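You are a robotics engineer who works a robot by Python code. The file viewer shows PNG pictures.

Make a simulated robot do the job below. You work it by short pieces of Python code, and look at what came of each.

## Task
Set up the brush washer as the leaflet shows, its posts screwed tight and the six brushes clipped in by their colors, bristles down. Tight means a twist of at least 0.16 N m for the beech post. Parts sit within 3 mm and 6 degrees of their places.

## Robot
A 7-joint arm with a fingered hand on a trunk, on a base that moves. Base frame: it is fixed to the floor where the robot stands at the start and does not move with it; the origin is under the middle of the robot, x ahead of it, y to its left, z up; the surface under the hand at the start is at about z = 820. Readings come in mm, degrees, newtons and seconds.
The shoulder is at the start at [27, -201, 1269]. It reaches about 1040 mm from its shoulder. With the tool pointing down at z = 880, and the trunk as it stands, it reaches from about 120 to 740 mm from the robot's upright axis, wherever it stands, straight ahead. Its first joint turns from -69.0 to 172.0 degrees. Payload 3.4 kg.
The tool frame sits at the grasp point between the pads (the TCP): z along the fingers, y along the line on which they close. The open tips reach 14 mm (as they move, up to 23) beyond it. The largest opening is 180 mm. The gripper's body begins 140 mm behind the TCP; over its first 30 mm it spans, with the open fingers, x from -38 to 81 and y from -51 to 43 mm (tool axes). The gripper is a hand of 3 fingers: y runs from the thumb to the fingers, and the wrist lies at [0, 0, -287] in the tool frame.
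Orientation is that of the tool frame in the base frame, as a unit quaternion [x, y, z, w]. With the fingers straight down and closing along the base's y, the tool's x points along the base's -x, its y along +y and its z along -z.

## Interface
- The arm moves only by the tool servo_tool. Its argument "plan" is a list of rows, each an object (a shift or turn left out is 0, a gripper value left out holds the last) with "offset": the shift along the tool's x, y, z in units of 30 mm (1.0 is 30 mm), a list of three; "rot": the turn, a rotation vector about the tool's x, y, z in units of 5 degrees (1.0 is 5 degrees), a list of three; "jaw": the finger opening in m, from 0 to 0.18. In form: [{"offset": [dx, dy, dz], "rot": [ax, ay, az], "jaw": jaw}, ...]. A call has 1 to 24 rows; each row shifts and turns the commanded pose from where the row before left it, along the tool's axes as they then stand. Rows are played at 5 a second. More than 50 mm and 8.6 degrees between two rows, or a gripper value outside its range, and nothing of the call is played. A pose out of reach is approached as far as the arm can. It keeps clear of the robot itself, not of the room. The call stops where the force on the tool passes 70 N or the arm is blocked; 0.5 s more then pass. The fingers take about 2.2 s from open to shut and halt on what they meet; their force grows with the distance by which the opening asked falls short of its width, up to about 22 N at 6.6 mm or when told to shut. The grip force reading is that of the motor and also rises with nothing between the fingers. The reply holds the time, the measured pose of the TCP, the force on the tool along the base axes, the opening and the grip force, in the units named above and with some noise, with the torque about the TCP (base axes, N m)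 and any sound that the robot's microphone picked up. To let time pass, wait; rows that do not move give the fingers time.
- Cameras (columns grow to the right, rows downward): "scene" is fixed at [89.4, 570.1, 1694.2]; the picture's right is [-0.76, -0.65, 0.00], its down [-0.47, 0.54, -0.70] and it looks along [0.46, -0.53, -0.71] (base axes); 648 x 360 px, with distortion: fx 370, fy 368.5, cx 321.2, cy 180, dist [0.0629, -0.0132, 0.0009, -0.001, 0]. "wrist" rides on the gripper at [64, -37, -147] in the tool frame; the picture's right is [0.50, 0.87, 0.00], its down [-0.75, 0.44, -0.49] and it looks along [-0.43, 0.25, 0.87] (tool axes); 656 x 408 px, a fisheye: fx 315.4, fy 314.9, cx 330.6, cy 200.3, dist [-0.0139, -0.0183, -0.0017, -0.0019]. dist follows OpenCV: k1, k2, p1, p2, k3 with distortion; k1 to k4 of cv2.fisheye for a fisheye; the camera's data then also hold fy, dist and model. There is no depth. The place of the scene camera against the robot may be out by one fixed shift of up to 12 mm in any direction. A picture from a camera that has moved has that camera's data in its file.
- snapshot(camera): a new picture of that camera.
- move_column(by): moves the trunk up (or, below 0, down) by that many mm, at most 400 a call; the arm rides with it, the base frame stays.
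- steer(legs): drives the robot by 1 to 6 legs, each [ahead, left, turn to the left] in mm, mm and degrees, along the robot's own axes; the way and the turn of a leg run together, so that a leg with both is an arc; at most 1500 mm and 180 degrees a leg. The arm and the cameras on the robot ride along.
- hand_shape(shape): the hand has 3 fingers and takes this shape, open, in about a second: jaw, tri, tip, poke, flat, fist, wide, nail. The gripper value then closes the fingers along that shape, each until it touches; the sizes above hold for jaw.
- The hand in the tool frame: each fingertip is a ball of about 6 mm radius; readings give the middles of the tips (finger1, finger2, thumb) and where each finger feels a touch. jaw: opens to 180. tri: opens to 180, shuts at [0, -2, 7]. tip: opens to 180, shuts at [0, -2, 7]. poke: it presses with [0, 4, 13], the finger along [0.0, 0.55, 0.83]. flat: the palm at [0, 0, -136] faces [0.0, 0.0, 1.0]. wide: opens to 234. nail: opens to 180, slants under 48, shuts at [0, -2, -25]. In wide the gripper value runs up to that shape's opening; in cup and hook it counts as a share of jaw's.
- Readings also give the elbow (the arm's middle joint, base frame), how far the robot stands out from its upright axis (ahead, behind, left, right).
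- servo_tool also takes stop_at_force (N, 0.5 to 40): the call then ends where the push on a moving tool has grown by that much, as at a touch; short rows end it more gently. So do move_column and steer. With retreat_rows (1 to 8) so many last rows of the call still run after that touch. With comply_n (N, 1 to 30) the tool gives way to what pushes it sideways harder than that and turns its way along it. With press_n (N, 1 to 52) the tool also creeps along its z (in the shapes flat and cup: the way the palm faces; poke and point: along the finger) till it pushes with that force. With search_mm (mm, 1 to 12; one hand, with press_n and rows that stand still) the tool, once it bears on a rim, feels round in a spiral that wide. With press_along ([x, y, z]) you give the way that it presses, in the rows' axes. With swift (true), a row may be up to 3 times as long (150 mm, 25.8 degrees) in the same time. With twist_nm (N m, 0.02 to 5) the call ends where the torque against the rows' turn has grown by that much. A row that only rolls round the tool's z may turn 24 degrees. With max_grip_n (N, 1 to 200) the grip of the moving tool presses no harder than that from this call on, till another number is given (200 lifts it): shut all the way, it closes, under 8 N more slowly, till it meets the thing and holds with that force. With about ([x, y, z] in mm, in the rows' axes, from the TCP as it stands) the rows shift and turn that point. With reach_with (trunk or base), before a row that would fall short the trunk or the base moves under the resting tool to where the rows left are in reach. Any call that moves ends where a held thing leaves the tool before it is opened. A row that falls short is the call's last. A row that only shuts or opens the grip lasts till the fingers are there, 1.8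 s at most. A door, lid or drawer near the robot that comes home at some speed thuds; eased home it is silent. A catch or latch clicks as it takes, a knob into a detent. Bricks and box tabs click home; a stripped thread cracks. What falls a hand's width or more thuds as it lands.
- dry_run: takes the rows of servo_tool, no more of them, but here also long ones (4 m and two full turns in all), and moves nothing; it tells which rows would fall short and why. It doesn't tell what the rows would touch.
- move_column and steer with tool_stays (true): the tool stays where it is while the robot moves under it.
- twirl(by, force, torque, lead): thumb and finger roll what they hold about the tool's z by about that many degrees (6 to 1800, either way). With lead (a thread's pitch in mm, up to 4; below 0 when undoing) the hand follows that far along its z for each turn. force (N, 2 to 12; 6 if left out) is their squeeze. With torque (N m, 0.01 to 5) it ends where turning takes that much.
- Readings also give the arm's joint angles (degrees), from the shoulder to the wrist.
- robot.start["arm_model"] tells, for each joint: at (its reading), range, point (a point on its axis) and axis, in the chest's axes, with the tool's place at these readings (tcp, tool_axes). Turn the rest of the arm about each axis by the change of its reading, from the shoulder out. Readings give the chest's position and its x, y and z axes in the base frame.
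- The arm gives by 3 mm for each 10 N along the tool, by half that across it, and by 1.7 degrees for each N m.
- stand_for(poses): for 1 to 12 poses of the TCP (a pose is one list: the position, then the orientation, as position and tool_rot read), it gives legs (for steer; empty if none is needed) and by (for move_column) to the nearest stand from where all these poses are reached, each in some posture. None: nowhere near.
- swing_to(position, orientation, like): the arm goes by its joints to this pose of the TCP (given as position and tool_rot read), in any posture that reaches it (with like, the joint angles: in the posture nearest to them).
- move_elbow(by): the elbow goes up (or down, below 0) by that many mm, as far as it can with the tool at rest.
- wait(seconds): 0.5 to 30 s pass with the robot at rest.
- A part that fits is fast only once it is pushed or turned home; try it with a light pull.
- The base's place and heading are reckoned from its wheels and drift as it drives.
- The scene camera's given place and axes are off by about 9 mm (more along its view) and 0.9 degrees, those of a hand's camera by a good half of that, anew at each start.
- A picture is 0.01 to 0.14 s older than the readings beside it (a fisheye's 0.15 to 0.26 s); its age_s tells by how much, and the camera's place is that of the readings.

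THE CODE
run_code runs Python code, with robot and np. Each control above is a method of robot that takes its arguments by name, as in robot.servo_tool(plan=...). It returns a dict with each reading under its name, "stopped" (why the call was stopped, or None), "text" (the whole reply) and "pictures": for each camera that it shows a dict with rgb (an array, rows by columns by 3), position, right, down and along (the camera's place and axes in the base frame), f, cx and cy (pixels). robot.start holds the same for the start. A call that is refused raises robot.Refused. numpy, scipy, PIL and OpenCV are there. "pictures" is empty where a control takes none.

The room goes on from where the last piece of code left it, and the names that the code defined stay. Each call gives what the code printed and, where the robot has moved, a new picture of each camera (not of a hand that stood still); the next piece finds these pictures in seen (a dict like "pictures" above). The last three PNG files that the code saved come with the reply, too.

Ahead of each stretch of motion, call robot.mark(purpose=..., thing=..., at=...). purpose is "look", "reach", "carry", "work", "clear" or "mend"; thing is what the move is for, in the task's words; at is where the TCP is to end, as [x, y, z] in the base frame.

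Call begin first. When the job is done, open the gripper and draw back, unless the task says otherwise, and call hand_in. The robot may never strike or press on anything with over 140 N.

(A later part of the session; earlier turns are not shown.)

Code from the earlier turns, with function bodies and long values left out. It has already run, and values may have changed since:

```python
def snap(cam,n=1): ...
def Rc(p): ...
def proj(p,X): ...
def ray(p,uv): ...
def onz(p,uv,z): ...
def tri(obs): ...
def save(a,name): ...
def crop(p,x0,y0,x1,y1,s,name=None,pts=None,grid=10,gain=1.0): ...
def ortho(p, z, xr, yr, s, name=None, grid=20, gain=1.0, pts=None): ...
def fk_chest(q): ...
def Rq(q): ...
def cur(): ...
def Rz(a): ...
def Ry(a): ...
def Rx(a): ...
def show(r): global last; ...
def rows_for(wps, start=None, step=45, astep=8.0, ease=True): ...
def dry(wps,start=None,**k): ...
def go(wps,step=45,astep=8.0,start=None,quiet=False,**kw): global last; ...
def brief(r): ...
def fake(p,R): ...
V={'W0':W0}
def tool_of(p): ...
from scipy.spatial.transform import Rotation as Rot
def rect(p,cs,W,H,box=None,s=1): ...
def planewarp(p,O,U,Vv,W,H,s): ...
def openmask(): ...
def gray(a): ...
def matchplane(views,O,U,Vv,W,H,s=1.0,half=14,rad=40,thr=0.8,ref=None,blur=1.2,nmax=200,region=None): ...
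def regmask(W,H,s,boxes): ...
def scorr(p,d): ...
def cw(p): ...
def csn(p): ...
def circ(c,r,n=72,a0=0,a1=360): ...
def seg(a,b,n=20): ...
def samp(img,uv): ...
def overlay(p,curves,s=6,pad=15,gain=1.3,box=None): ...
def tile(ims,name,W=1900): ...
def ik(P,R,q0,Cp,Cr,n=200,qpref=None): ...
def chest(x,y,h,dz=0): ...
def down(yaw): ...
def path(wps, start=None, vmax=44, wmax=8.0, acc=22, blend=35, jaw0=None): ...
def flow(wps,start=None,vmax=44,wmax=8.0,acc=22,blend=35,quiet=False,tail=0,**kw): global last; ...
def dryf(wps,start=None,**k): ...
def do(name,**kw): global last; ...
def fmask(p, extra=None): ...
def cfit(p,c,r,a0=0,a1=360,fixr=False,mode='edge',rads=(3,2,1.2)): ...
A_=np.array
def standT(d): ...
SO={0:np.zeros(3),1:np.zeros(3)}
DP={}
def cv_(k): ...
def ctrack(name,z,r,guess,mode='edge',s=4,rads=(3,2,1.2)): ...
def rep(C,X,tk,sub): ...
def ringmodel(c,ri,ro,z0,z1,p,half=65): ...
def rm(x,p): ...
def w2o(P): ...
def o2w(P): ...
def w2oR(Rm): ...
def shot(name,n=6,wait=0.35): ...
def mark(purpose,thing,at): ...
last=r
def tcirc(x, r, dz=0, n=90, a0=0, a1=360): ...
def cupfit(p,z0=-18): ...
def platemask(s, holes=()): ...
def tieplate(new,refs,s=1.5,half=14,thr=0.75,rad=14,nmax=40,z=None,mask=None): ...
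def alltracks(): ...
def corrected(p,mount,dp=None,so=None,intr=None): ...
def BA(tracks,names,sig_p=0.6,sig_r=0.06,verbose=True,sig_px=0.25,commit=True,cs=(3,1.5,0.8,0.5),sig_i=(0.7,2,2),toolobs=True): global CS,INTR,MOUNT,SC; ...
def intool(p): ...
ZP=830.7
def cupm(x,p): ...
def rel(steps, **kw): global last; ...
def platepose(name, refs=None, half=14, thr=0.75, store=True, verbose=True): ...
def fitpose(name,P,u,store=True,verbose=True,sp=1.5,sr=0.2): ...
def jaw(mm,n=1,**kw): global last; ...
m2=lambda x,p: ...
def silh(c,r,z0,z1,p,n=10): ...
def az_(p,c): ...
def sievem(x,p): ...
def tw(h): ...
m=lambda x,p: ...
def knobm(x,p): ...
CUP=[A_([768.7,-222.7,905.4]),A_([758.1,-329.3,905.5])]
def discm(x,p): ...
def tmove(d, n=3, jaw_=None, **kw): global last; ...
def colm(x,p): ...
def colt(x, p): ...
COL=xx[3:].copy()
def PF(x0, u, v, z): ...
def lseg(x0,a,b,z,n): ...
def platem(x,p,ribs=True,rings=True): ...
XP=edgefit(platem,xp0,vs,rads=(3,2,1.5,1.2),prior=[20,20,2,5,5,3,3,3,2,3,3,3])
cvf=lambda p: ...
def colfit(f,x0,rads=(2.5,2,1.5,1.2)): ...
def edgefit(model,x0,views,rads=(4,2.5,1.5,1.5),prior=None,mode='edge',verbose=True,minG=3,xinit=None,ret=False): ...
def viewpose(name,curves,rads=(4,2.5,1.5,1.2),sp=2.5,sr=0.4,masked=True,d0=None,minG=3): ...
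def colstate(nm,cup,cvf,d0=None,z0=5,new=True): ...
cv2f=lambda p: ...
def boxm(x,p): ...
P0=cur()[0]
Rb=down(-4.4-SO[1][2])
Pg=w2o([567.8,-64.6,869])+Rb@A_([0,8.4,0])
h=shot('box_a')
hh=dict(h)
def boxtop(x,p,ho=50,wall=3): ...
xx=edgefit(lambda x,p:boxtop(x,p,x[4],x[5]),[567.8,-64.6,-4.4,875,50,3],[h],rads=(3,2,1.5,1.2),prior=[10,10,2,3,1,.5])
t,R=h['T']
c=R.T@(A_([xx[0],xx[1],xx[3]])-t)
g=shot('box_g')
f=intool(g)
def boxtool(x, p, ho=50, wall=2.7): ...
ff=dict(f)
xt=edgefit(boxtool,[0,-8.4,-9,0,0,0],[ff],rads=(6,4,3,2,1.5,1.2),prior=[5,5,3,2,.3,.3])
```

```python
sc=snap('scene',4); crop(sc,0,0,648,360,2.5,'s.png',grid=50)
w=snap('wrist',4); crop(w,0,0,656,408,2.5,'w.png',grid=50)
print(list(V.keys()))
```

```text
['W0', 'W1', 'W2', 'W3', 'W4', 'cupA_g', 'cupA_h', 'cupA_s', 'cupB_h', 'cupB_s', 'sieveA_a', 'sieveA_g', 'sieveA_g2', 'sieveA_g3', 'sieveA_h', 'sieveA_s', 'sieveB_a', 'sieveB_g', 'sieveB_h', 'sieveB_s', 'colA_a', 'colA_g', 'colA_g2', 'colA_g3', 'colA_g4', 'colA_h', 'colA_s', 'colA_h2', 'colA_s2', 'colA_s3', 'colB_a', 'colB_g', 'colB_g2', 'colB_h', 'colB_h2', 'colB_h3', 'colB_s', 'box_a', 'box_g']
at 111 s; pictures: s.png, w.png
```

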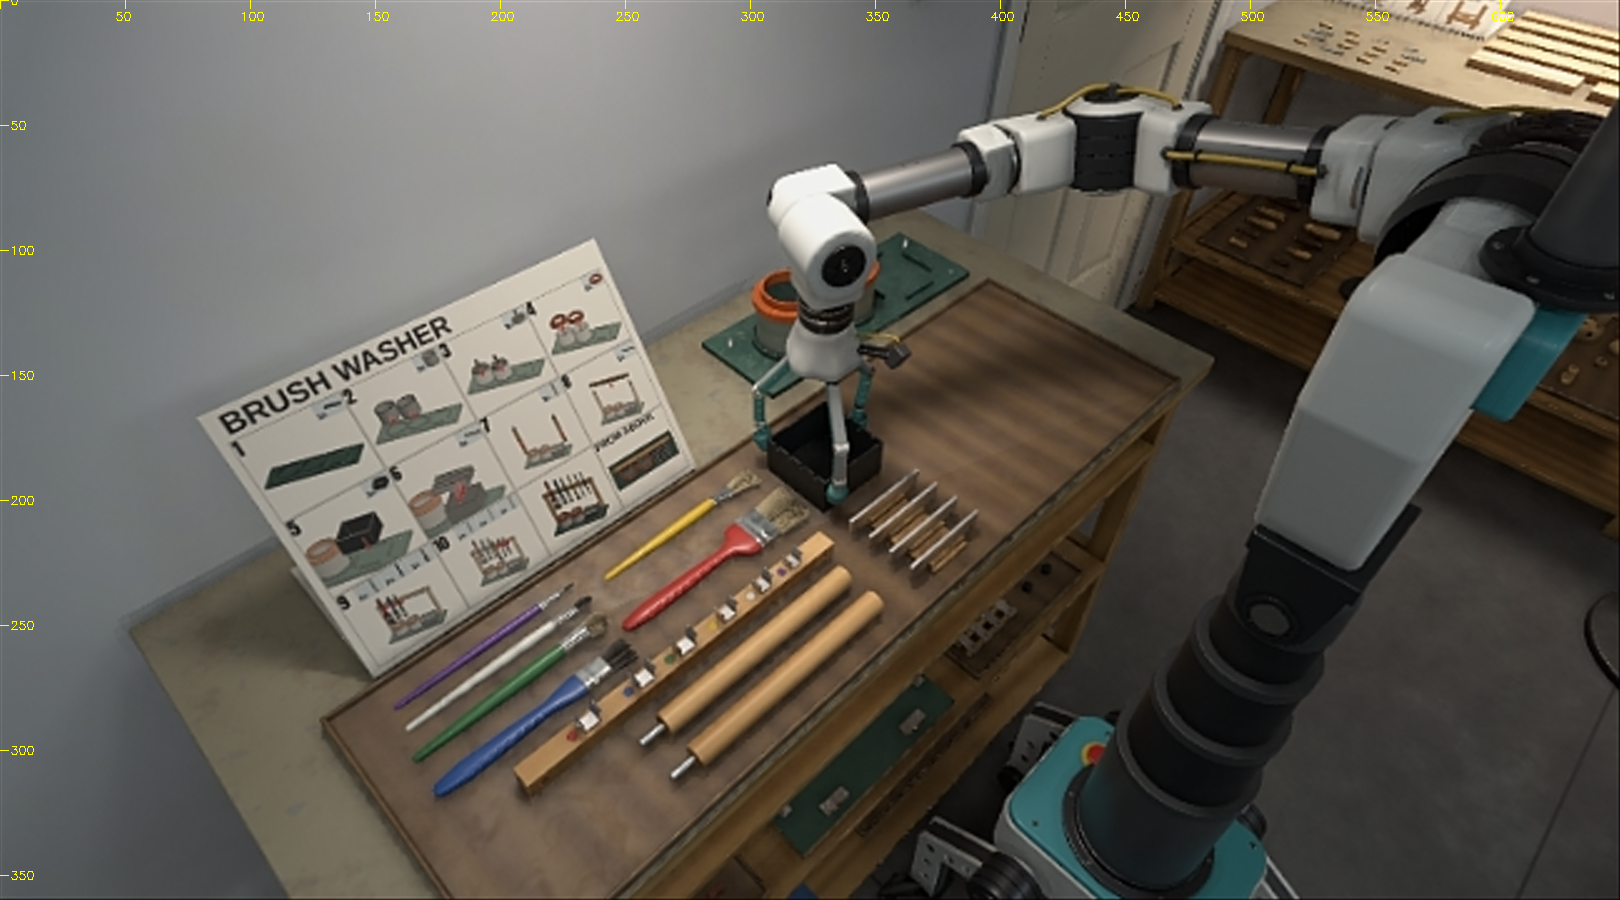

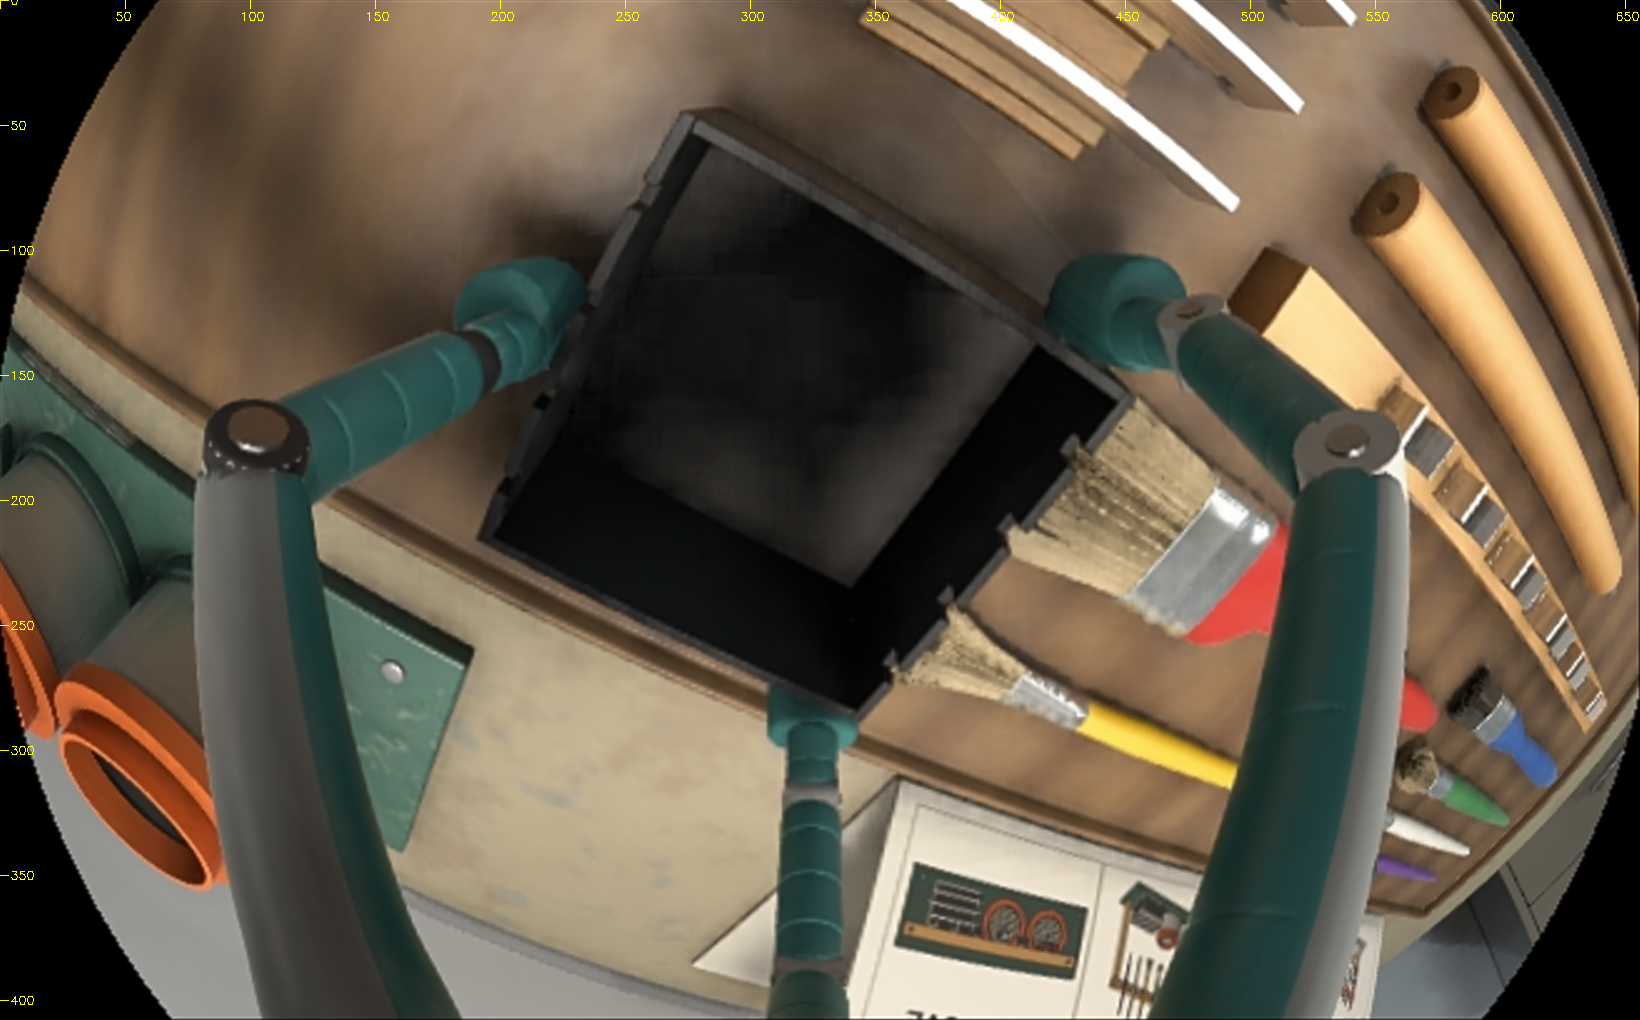

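```python
BOXC=PF(XP,XP[5],XP[6],ZP); print(BOXC)
p0,R0=cur()
# box yaw in world = tool yaw - xt[3] (tool z is down)
yawb=-5.65+xt[3]-SO[1][2]
Rb=down(yawb); print('yaw',yawb, 'box axis world', (Rb@Rz(xt[3])[:,1]))
off=Rb@np.array([xt[0],xt[1],0])
tgt=w2o([BOXC[0],BOXC[1],0])-off; tgt[2]=865.6+(ZP-824.5)
print(tgt)
hov=tgt+[0,-2,9.6+15]
wps=[(p0+[0,0,55],R0),([600,-445,925],Rb),(hov+[-25,-5,22],Rb),(hov,Rb)]
dryf(wps)
```

```text
[ 746.71215785 -445.46941962  830.7       ]
yaw -4.33265527567052 box axis world [0.09888558 0.99509881 0.        ]
[ 749.67785975 -435.61000977  871.8       ]
15 rows; every row is in reach
at 111 s; pictures: scene, wrist
```

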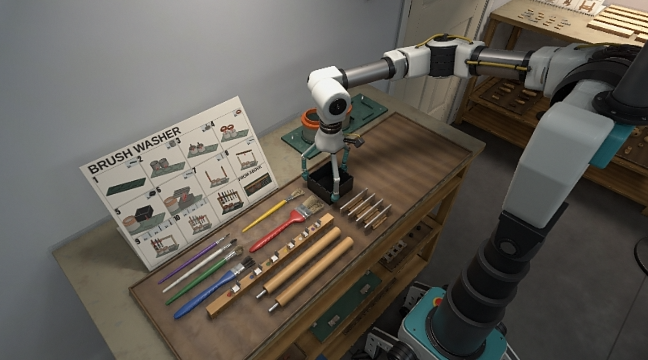

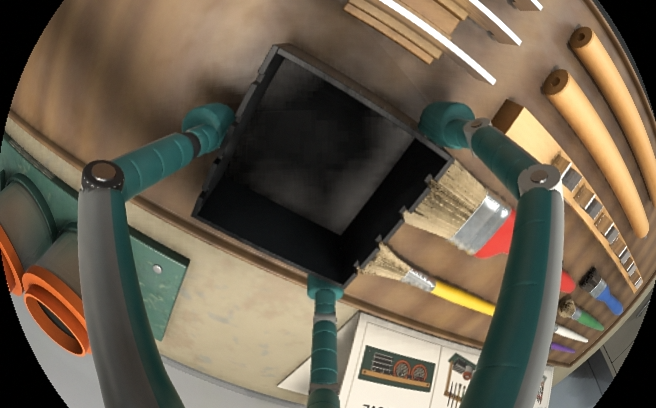

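```python
mark('carry','black box',tgt)
r=flow(wps,vmax=38,acc=14,blend=60)
h=shot('box_h')
pt=intool(h)
x2=edgefit(boxtool,xt,[pt],rads=(5,3,1.5,1.2),prior=[3,3,2,3,2,2])
print(xt.round(2))
tile([overlay(pt,boxtool(x2,pt),s=3),crop(h,0,0,656,408,1.5,pts=proj(h,np.vstack(platem(XP,h))),gain=1.4)],'a.png')
```

```text
t 115.6 stopped: None | pos [748.8, -437.7, 895.8] z [-0.004 -0.006 -1.   ] y [ 0.074  0.997 -0.006] F [-0.4, -1.2, -1.6] T [0.02, -0.02, 0.03] open 109.7 gf 15.4
   q [81.1, 30.9, -81.7, 47.8, -99.0, 86.6, 106.7] tips [[54.8, 32.4, 7.6], [-53.5, 31.0, 7.1], [-0.7, -59.3, 8.0]]
    {'touch': [[50.8, 31.9, 8.0], [-49.0, 31.4, 6.8], [0.3, -54.3, 8.2]], "joints allow a turn about the tool's z of": [60.0, -270.0]}
[ 8.400e-01 -8.050e+00 -1.167e+01  1.490e+00  4.200e-01 -1.000e-02] n 85 med 0.2
[  0.97  -7.54 -11.94   1.34   0.16  -0.04]
at 116 s; pictures: scene, wrist, a.png
```

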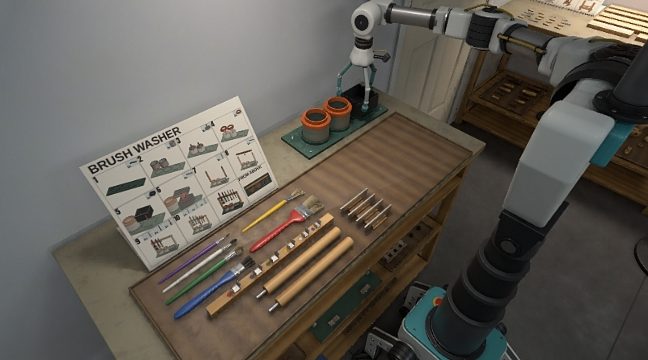

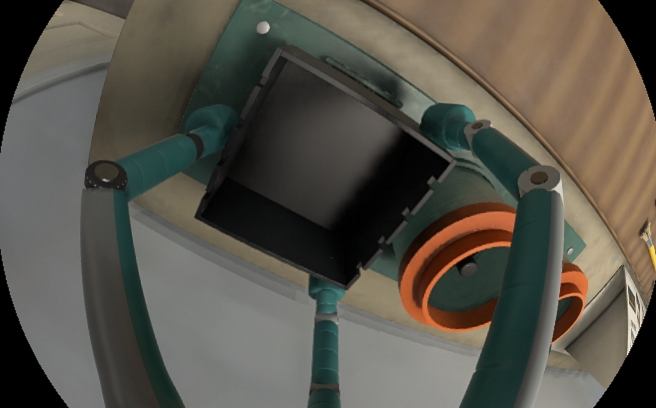

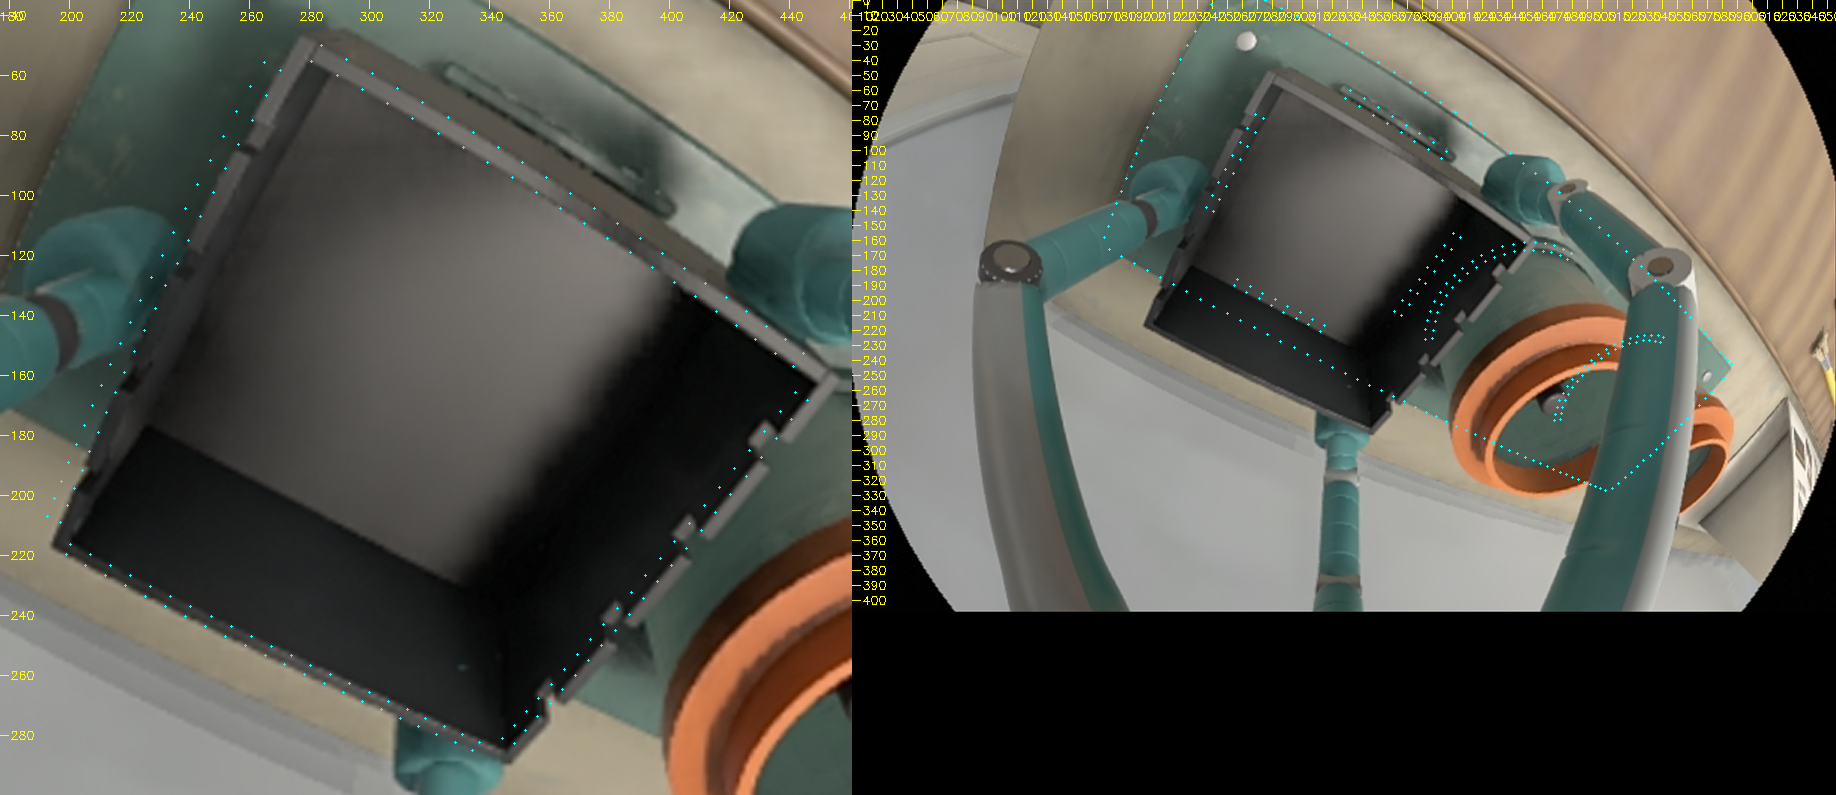

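```python
x0=xt.copy(); x0[1]=-4.8
x2=edgefit(boxtool,x0,[pt],rads=(2,1.5,1.2,1),prior=[3,3,2,3,2,2])
def cvb(p):
    c=platem(XP,p)
    return [c[1],c[3], c[8],c[9][:0] if False else c[8]][:3]
c=platem(XP,h)
for i,q in enumerate(c): print(i,q.mean(0).round(0))
tile([overlay(pt,boxtool(x2,pt),s=4),crop(h,170,0,450,170,5,pts=proj(h,np.vstack(platem(XP,h))),gain=1.6)],'a.png')
```

```text
[  0.81  -5.28 -11.74   1.44   0.57   0.13] n 106 med 0.16
0 [ 835. -345.  831.]
1 [ 686. -331.  831.]
2 [ 781. -130.  831.]
3 [ 740. -546.  831.]
4 [ 797. -450.  840.]
5 [ 752. -395.  840.]
6 [ 801. -451.  840.]
7 [ 752. -391.  840.]
8 [ 696. -440.  840.]
9 [ 742. -496.  840.]
10 [ 692. -440.  840.]
11 [ 741. -500.  840.]
12 [ 754. -263.  840.]
13 [ 755. -259.  840.]
14 [ 737. -367.  840.]
15 [ 739. -364.  840.]
at 116 s; pictures: a.png
```

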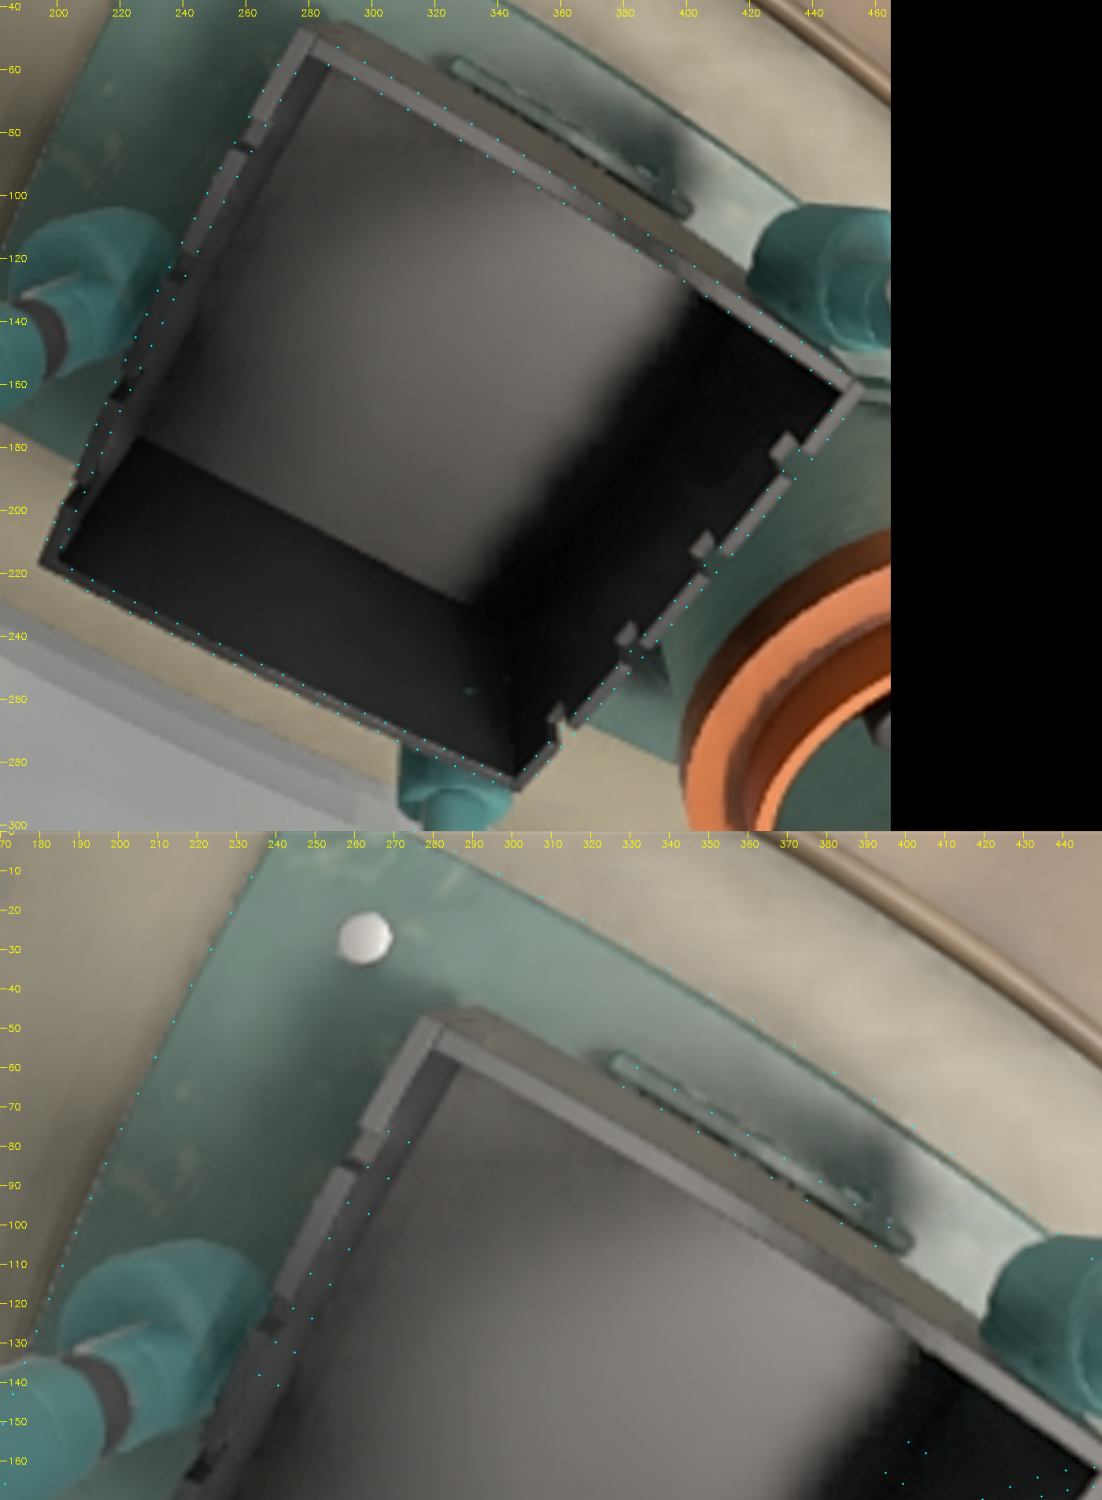

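```python
def cvbox(p):
    c=platem(XP,p)
    e1=lseg(XP[:3],(-XP[3],-XP[4]+8),(-XP[3],-70),ZP,40)
    e2=lseg(XP[:3],(-XP[3]+5,-XP[4]),(-5,-XP[4]),ZP,25)
    return [e1,e2,c[8],c[10]]
def boxerr(name,xb):
    h=viewpose(name,cvbox,rads=(3,2,1.5,1.2))
    t,R=h['T']; Rm=Rot.from_rotvec(np.radians([xb[4],xb[5],0])).as_matrix()
    bt=t+R@xb[:3]; bb=t+R@(xb[:3]+Rm@np.array([0,0,53.])); ax=R@Rm@Rz(xb[3])[:,1]
    print('top',bt.round(2),'bottom',bb.round(2),'yaw',np.degrees(np.arctan2(-ax[0],ax[1])).round(2),'err',(bb-BOXC).round(2))
    return h,bb
h,bb=boxerr('box_h',x2)
c2=edgefit(lambda x,p:[circ(x,COL[1],60,100,300)],[*CUP[1][:2],921.4],[h],prior=[3,3,1]); print(COL,CUP)
tile([overlay(h,cvbox(h),s=4),overlay(h,[circ(c2,COL[1],60,100,300)],s=4)],'a.png')
```

```text
box_h pose corr [0.08 1.96 5.08 0.12 0.32 0.06]
top [ 745.35 -443.27  914.37] bottom [ 744.57 -443.95  861.38] yaw -5.66 err [-2.14  1.52 30.68]
[ 760.05 -325.5   922.16] n 26 med 0.38
[38.89804857 35.73160787 50.40563632 13.07043412] [array([ 768.5, -223.5,  905.4]), array([ 758.1, -329.3,  905.5])]
at 116 s; pictures: a.png
```

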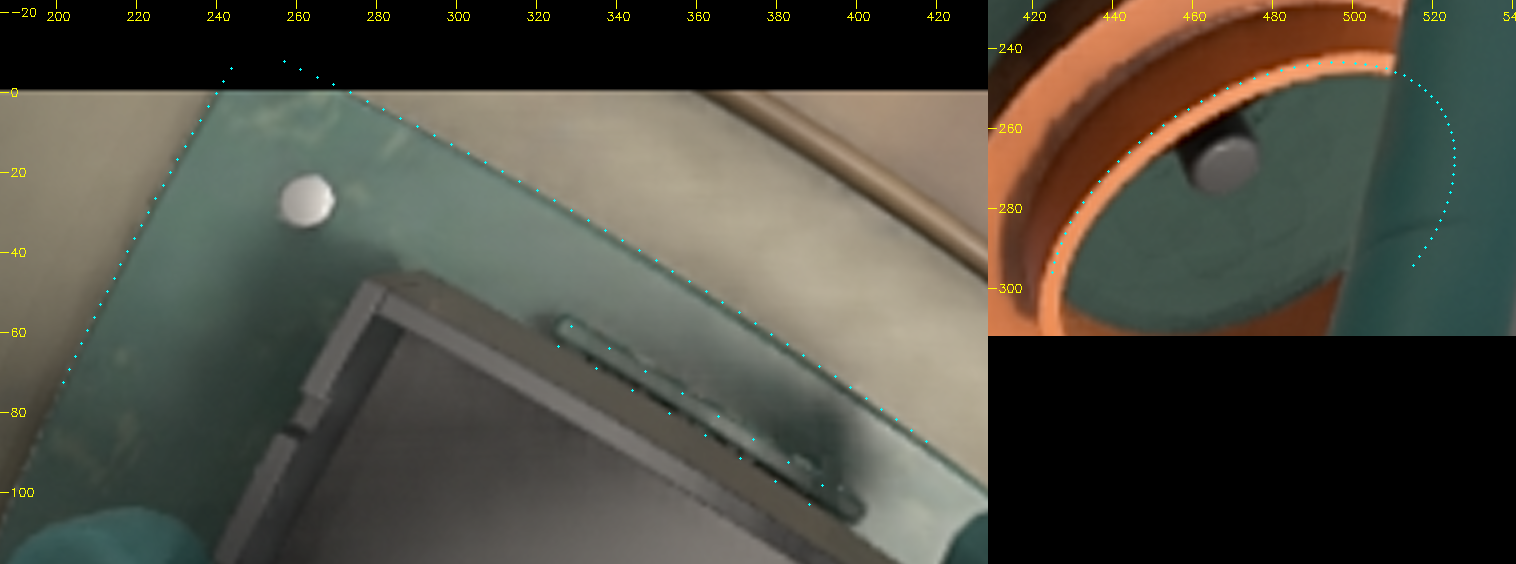

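```python
DP.pop('box_h')
ims=[]
for k in ['cupB_h','sieveB_h','colB_h3','box_h']:
    p=cv_(k); print(k,p['position'].round(0),DP.get(k))
    ims.append(ortho(p,840.3,(670,840),(-560,-370),4.2,gain=1.5,pts=np.vstack(platem(XP,p)[4:12])))
tile(ims,'a.png',W=1700)
```

```text
cupB_h [ 818. -374. 1042.] [-0.7349826  -0.59960354 -0.41686915  0.03299347 -0.02488592  0.24851573]
sieveB_h [ 819. -375. 1128.] None
colB_h3 [ 819. -375. 1082.] [ 2.40036233 -0.10595161 -0.08524165  0.04071202  0.41134929  0.14429724]
box_h [ 680. -469. 1046.] None
at 116 s; pictures: a.png
```

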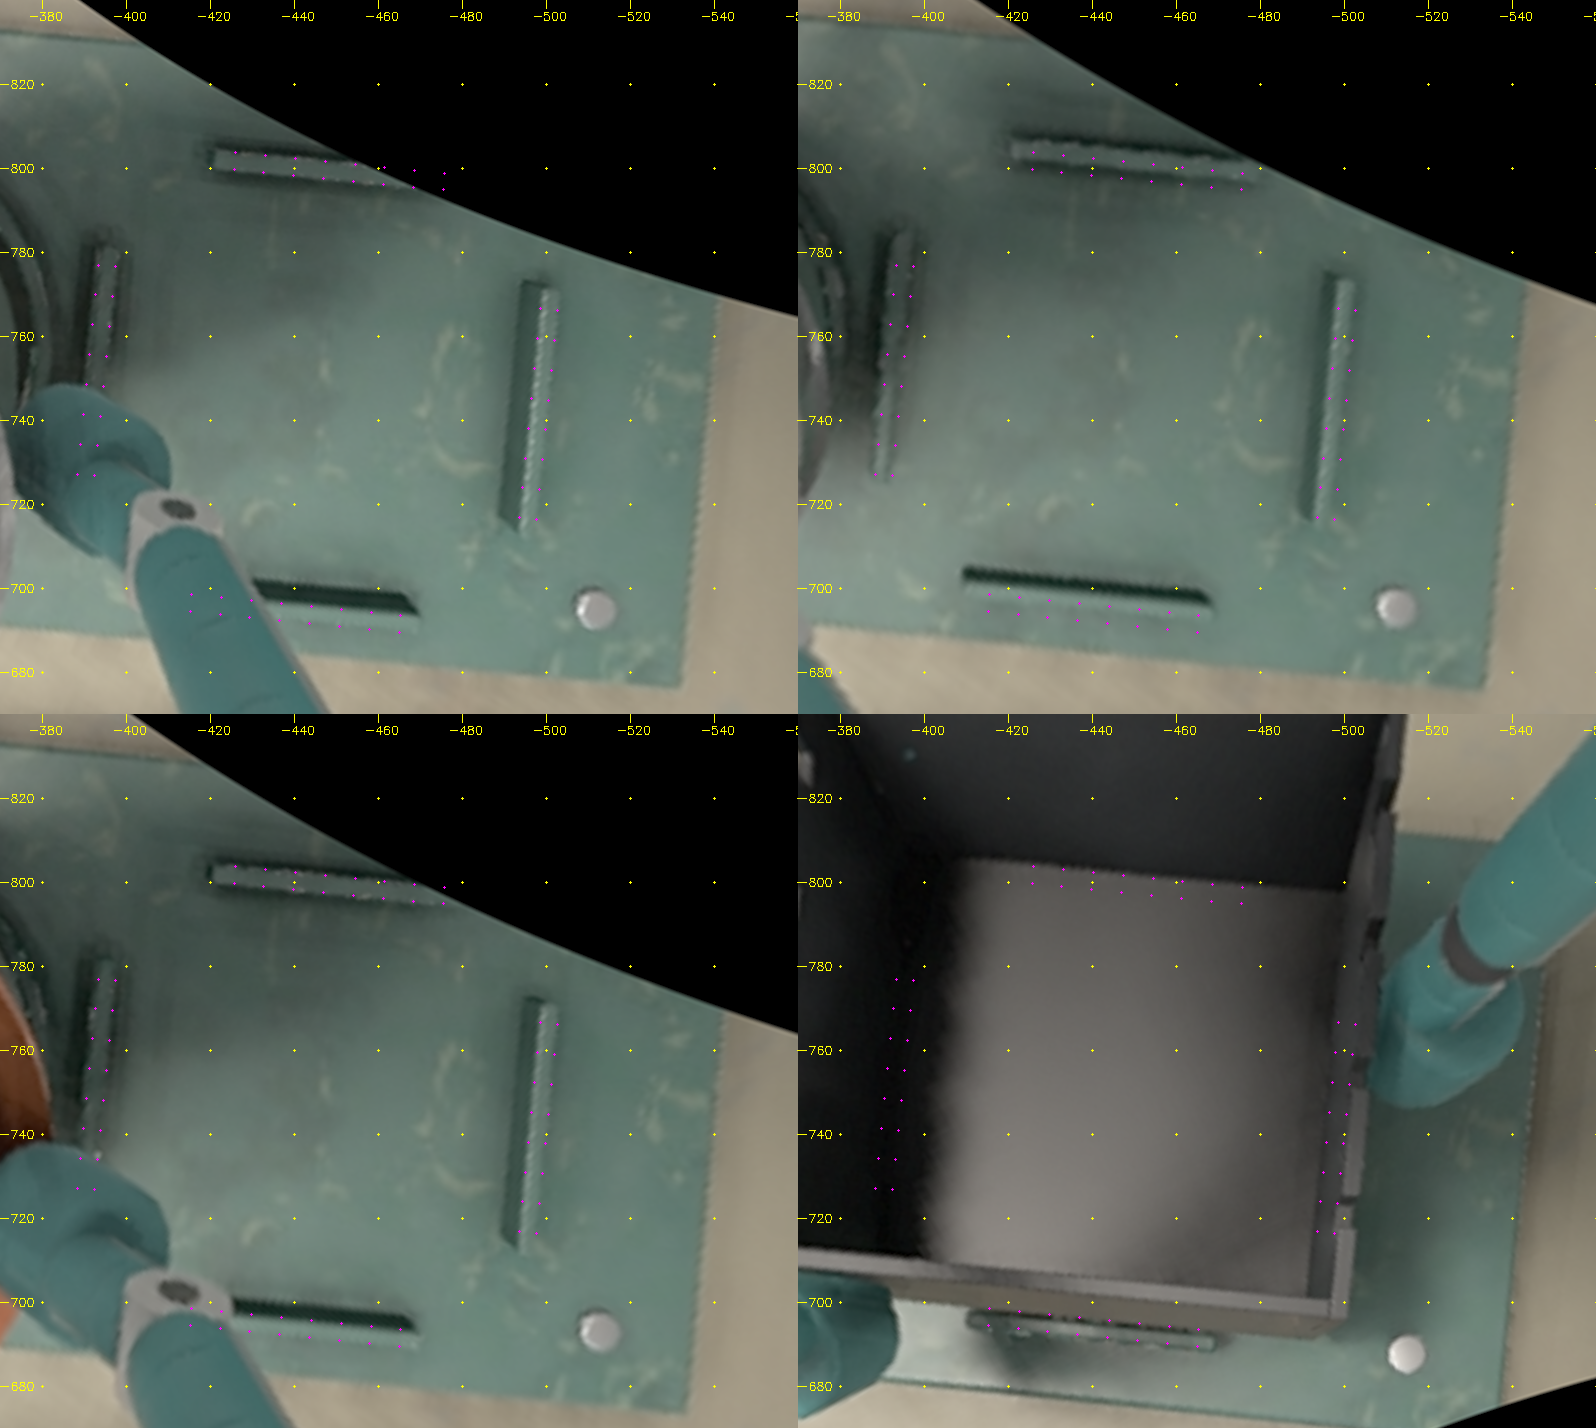

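```python
def boxerr2(name,xb):
    h=cv_(name)
    t,R=h['T']; Rm=Rot.from_rotvec(np.radians([xb[4],xb[5],0])).as_matrix()
    bt=t+R@xb[:3]; bb=t+R@(xb[:3]+Rm@np.array([0,0,53.])); ax=R@Rm@Rz(xb[3])[:,1]
    print('top',bt.round(2),'bottom',bb.round(2),'yaw',np.degrees(np.arctan2(-ax[0],ax[1])).round(2),'err',(bb-BOXC).round(2))
    return h,bb
h,bb=boxerr2('box_h',x2)
# the box's own bottom edge on the camera side
def boxbot(x,H):
    Rm=Rot.from_rotvec(np.radians([x[4],x[5],0])).as_matrix()
    return [lseg([0,0,x[3]],(50,-48),(50,20),H,20)@Rm.T+x[:3], lseg([0,0,x[3]],(-47.3,-45),(-47.3,45),H-3,20)@Rm.T+x[:3]]
tile([overlay(pt,boxbot(x2,53),s=5,gain=1.8)],'a.png')
```

```text
top [ 745.2  -445.21  909.3 ] bottom [ 744.71 -445.99  856.31] yaw -5.72 err [-2.   -0.52 25.61]
at 116 s; pictures: a.png
```

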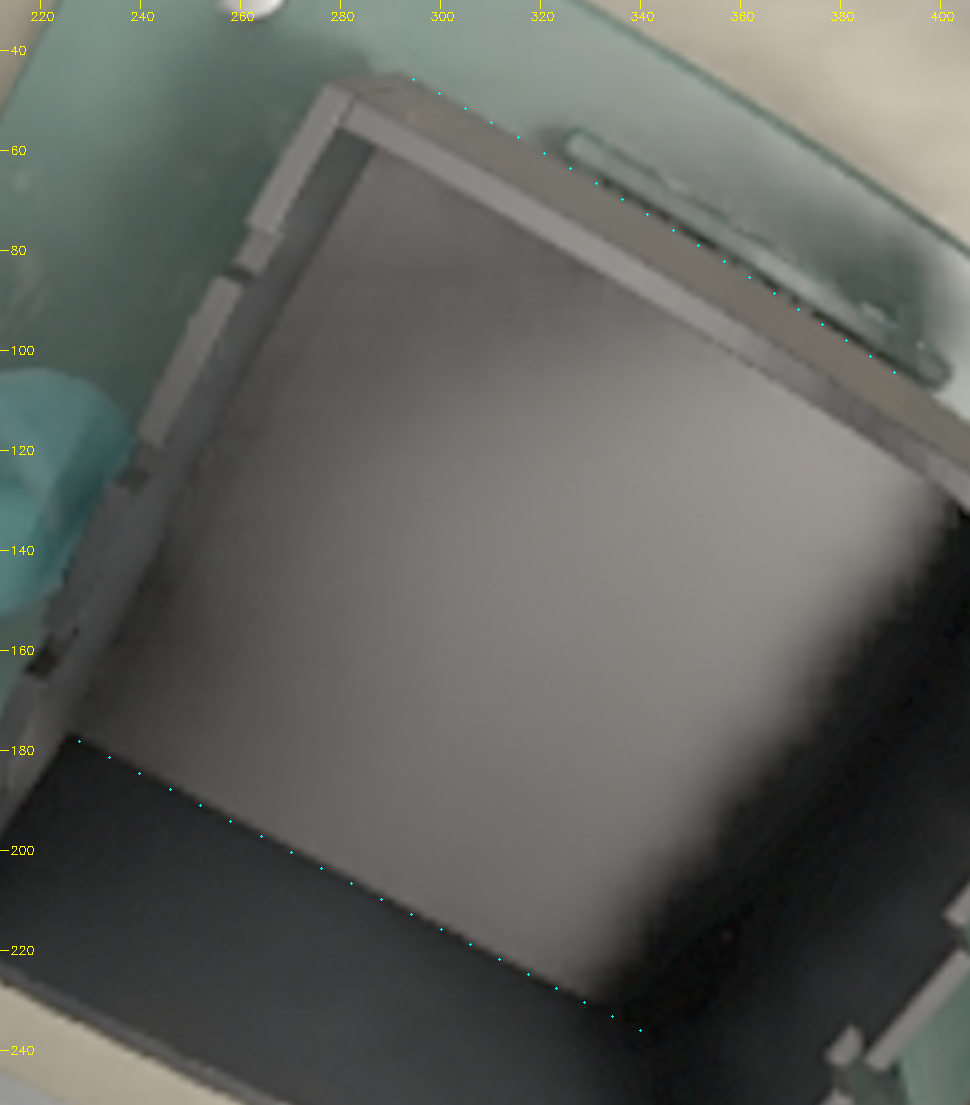

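```python
rel([(1.0,0.3,-4),(0.4,0.1,-5),(0,0,-2)])
h=shot('box_h2'); pt=intool(h)
x3=edgefit(boxtool,x2,[pt],rads=(2,1.5,1.2,1),prior=[3,3,2,3,2,2])
h,bb=boxerr2('box_h2',x3)
a=ortho(h,840.3,(670,730),(-560,-380),8,gain=1.5,pts=np.vstack(platem(XP,h)[4:12]))
b=ortho(cv_('box_h'),840.3,(670,730),(-560,-380),8,gain=1.5,pts=np.vstack(platem(XP,h)[4:12]))
c_=ortho(cv_('colB_h3'),840.3,(670,730),(-560,-380),8,gain=1.5,pts=np.vstack(platem(XP,h)[4:12]))
tile([a,b,c_],'a.png',W=1500)
```

```text
t 116.6 stopped: None | pos [748.3, -438.1, 887.1] z [-0.004 -0.006 -1.   ] y [ 0.074  0.997 -0.006] F [-0.4, -0.1, -1.3] T [-0.01, -0.02, 0.0] open 109.7 gf 15.6
   q [80.4, 30.3, -81.8, 46.8, -99.2, 85.7, 106.3] tips [[54.2, 32.7, 7.0], [-53.5, 31.0, 7.1], [-0.7, -59.3, 8.0]]
    {'touch': [[51.8, 33.0, 7.5], [-49.0, 32.3, 7.7], [-0.3, -54.7, 7.9]], "joints allow a turn about the tool's z of": [60.0, -270.0]}
[  0.79  -5.32 -11.74   1.39   0.43   0.11] n 101 med 0.15
top [ 746.23 -443.91  898.2 ] bottom [ 745.8  -444.47  845.2 ] yaw -5.54 err [-0.91  1.   14.5 ]
at 117 s; pictures: scene, wrist, a.png
```

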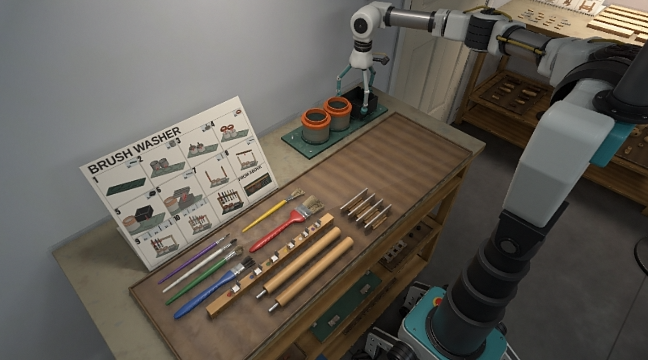

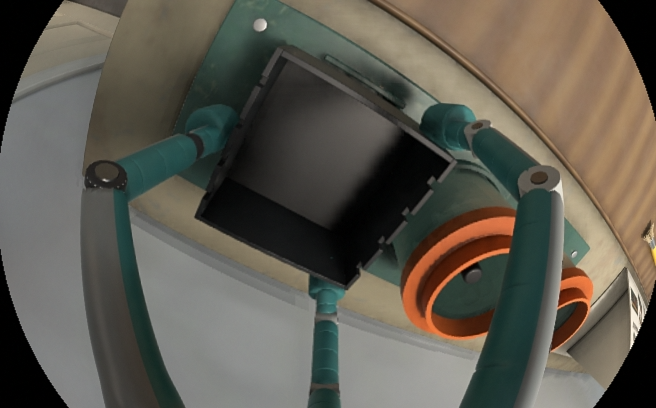

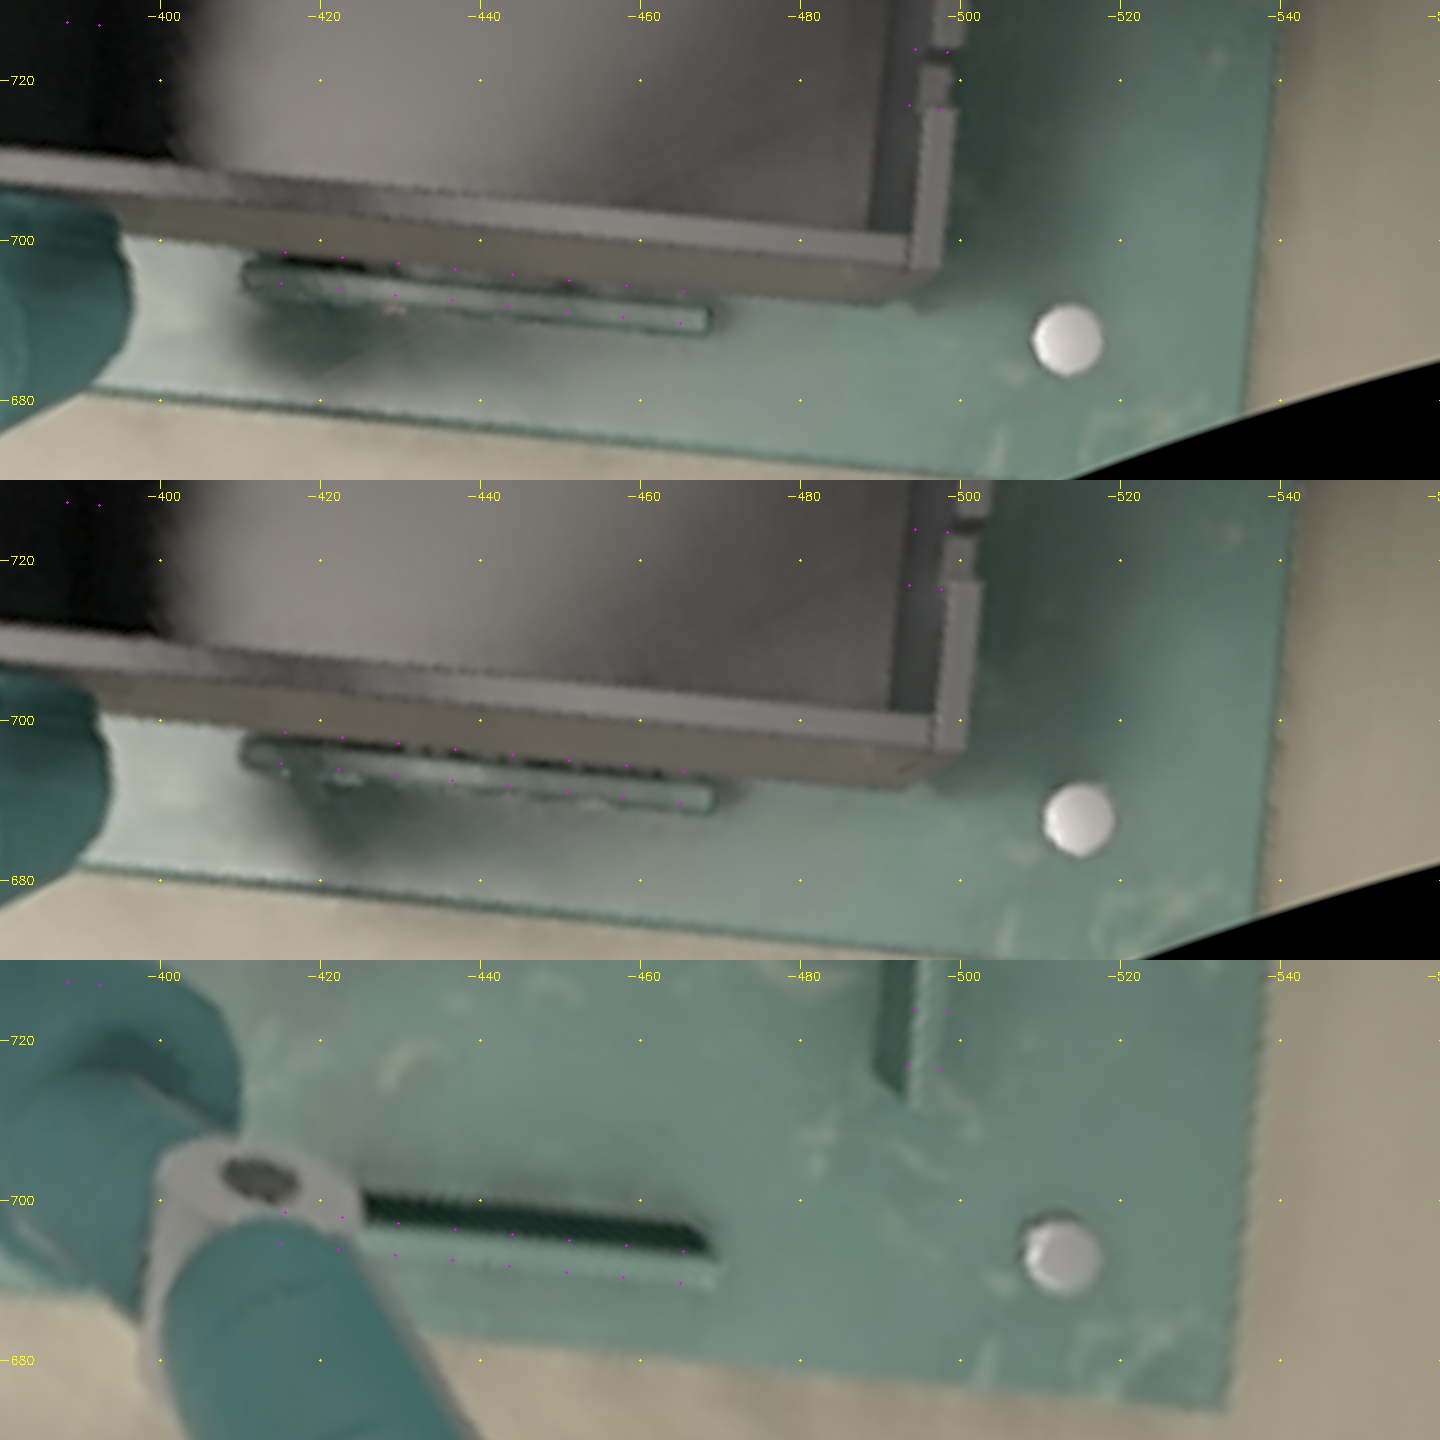

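```python
rel([(0,-0.3,-4),(0,0,-4),(0,0,-4),(0,0,-3),(0,0,-2)],stop_at_force=5)
h=shot('box_s'); pt=intool(h)
x4=edgefit(boxtool,x3,[pt],rads=(3,2,1.5,1.2,1),prior=[3,3,2,3,2,2])
h,bb=boxerr2('box_s',x4)
print(last.get('mean force'),last['force'])
```

```text
t 118.3 stopped: stopped in row 5: the force on the tool changed by as much as was asked; the commanded pose now lies on the row's line, as far along as the tool got | pos [749.1, -435.8, 873.5] z [-0.004 -0.004 -1.   ] y [ 0.076  0.997 -0.004] F [0.3, -0.1, 0.3] T [0.0, 0.02, -0.02] open 108.0 gf 15.0
   q [79.4, 29.9, -81.8, 45.8, -99.3, 84.6, 105.8] tips [[54.2, 32.7, 7.0], [-52.1, 31.8, 7.3], [-0.1, -57.9, 7.4]]
    {'touch': [[51.0, 32.3, 7.4], [-49.6, 31.8, 6.9], [-0.1, -54.2, 8.1]], "joints allow a turn about the tool's z of": [60.0, -270.0], 'stopped in row 5': "the force on the tool changed by as much as was asked; the commanded pose now lies on the row's line, as far along as the tool got"}
[  0.85  -4.88 -12.05   1.45   0.19  -0.1 ] n 105 med 0.2
top [ 746.84 -444.21  887.32] bottom [ 746.59 -444.44  834.33] yaw -5.62 err [-0.13  1.03  3.63]
None [0.3, -0.1, 0.3]
at 118 s; pictures: scene, wrist
```

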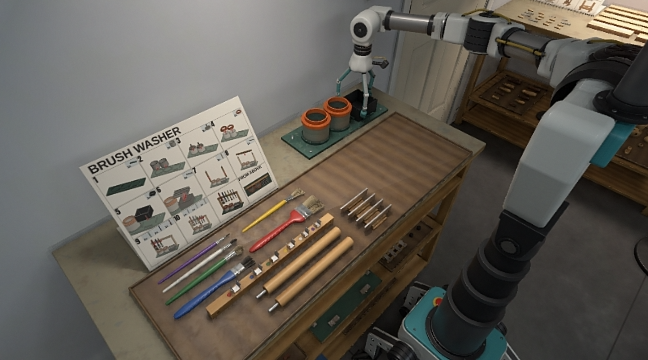

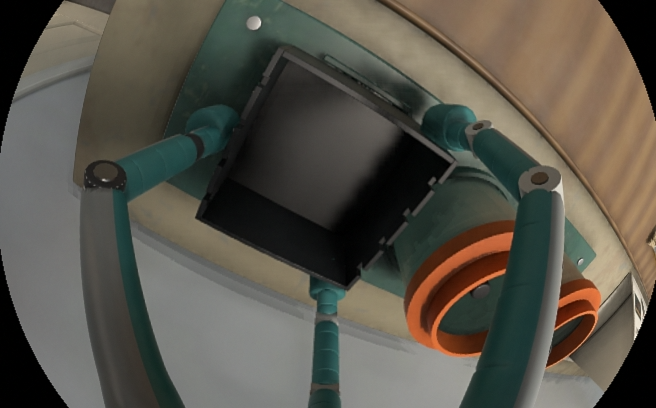

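```python
ims=[]
for k in ['W0','W1','W2','W3','W4','box_a','box_g']:
    p=cv_(k); uv=proj(p,[[422,-55,845]])[0]; print(k,p['position'].round(0),uv.round(0))
P8=np.array([[x,y,z] for x in (360,490) for y in (-125,15) for z in (825,856)])
for k in ['W0','W1','W3','W4','box_a']:
    p=cv_(k); uv=proj(p,P8); a=np.maximum(uv.min(0),0); b=np.minimum(uv.max(0),[656,408])
    if (b-a).min()>20: ims.append(crop(p,int(a[0]),int(a[1]),int(b[0]),int(b[1]),min(7,700/(b-a).max()),gain=1.1)); print(k)
tile(ims,'a.png')
sc=csn(snap('scene',10)); crop(sc,330,175,400,240,14,'b.png',gain=1.2);
```

```text
W0 [ 365. -145. 1263.] [367. 110.]
W1 [ 453.   74. 1198.] [266. -64.]
W2 [ 527.  199. 1109.] [ 209. -160.]
W3 [ 558. -312. 1178.] [236. 245.]
W4 [ 597. -499. 1179.] [195. 312.]
box_a [ 500.  -89. 1059.] [428. -28.]
box_g [ 502.  -87. 1015.] [448. -45.]
W0
W3
W4
box_a
at 118 s; pictures: a.png, b.png
```

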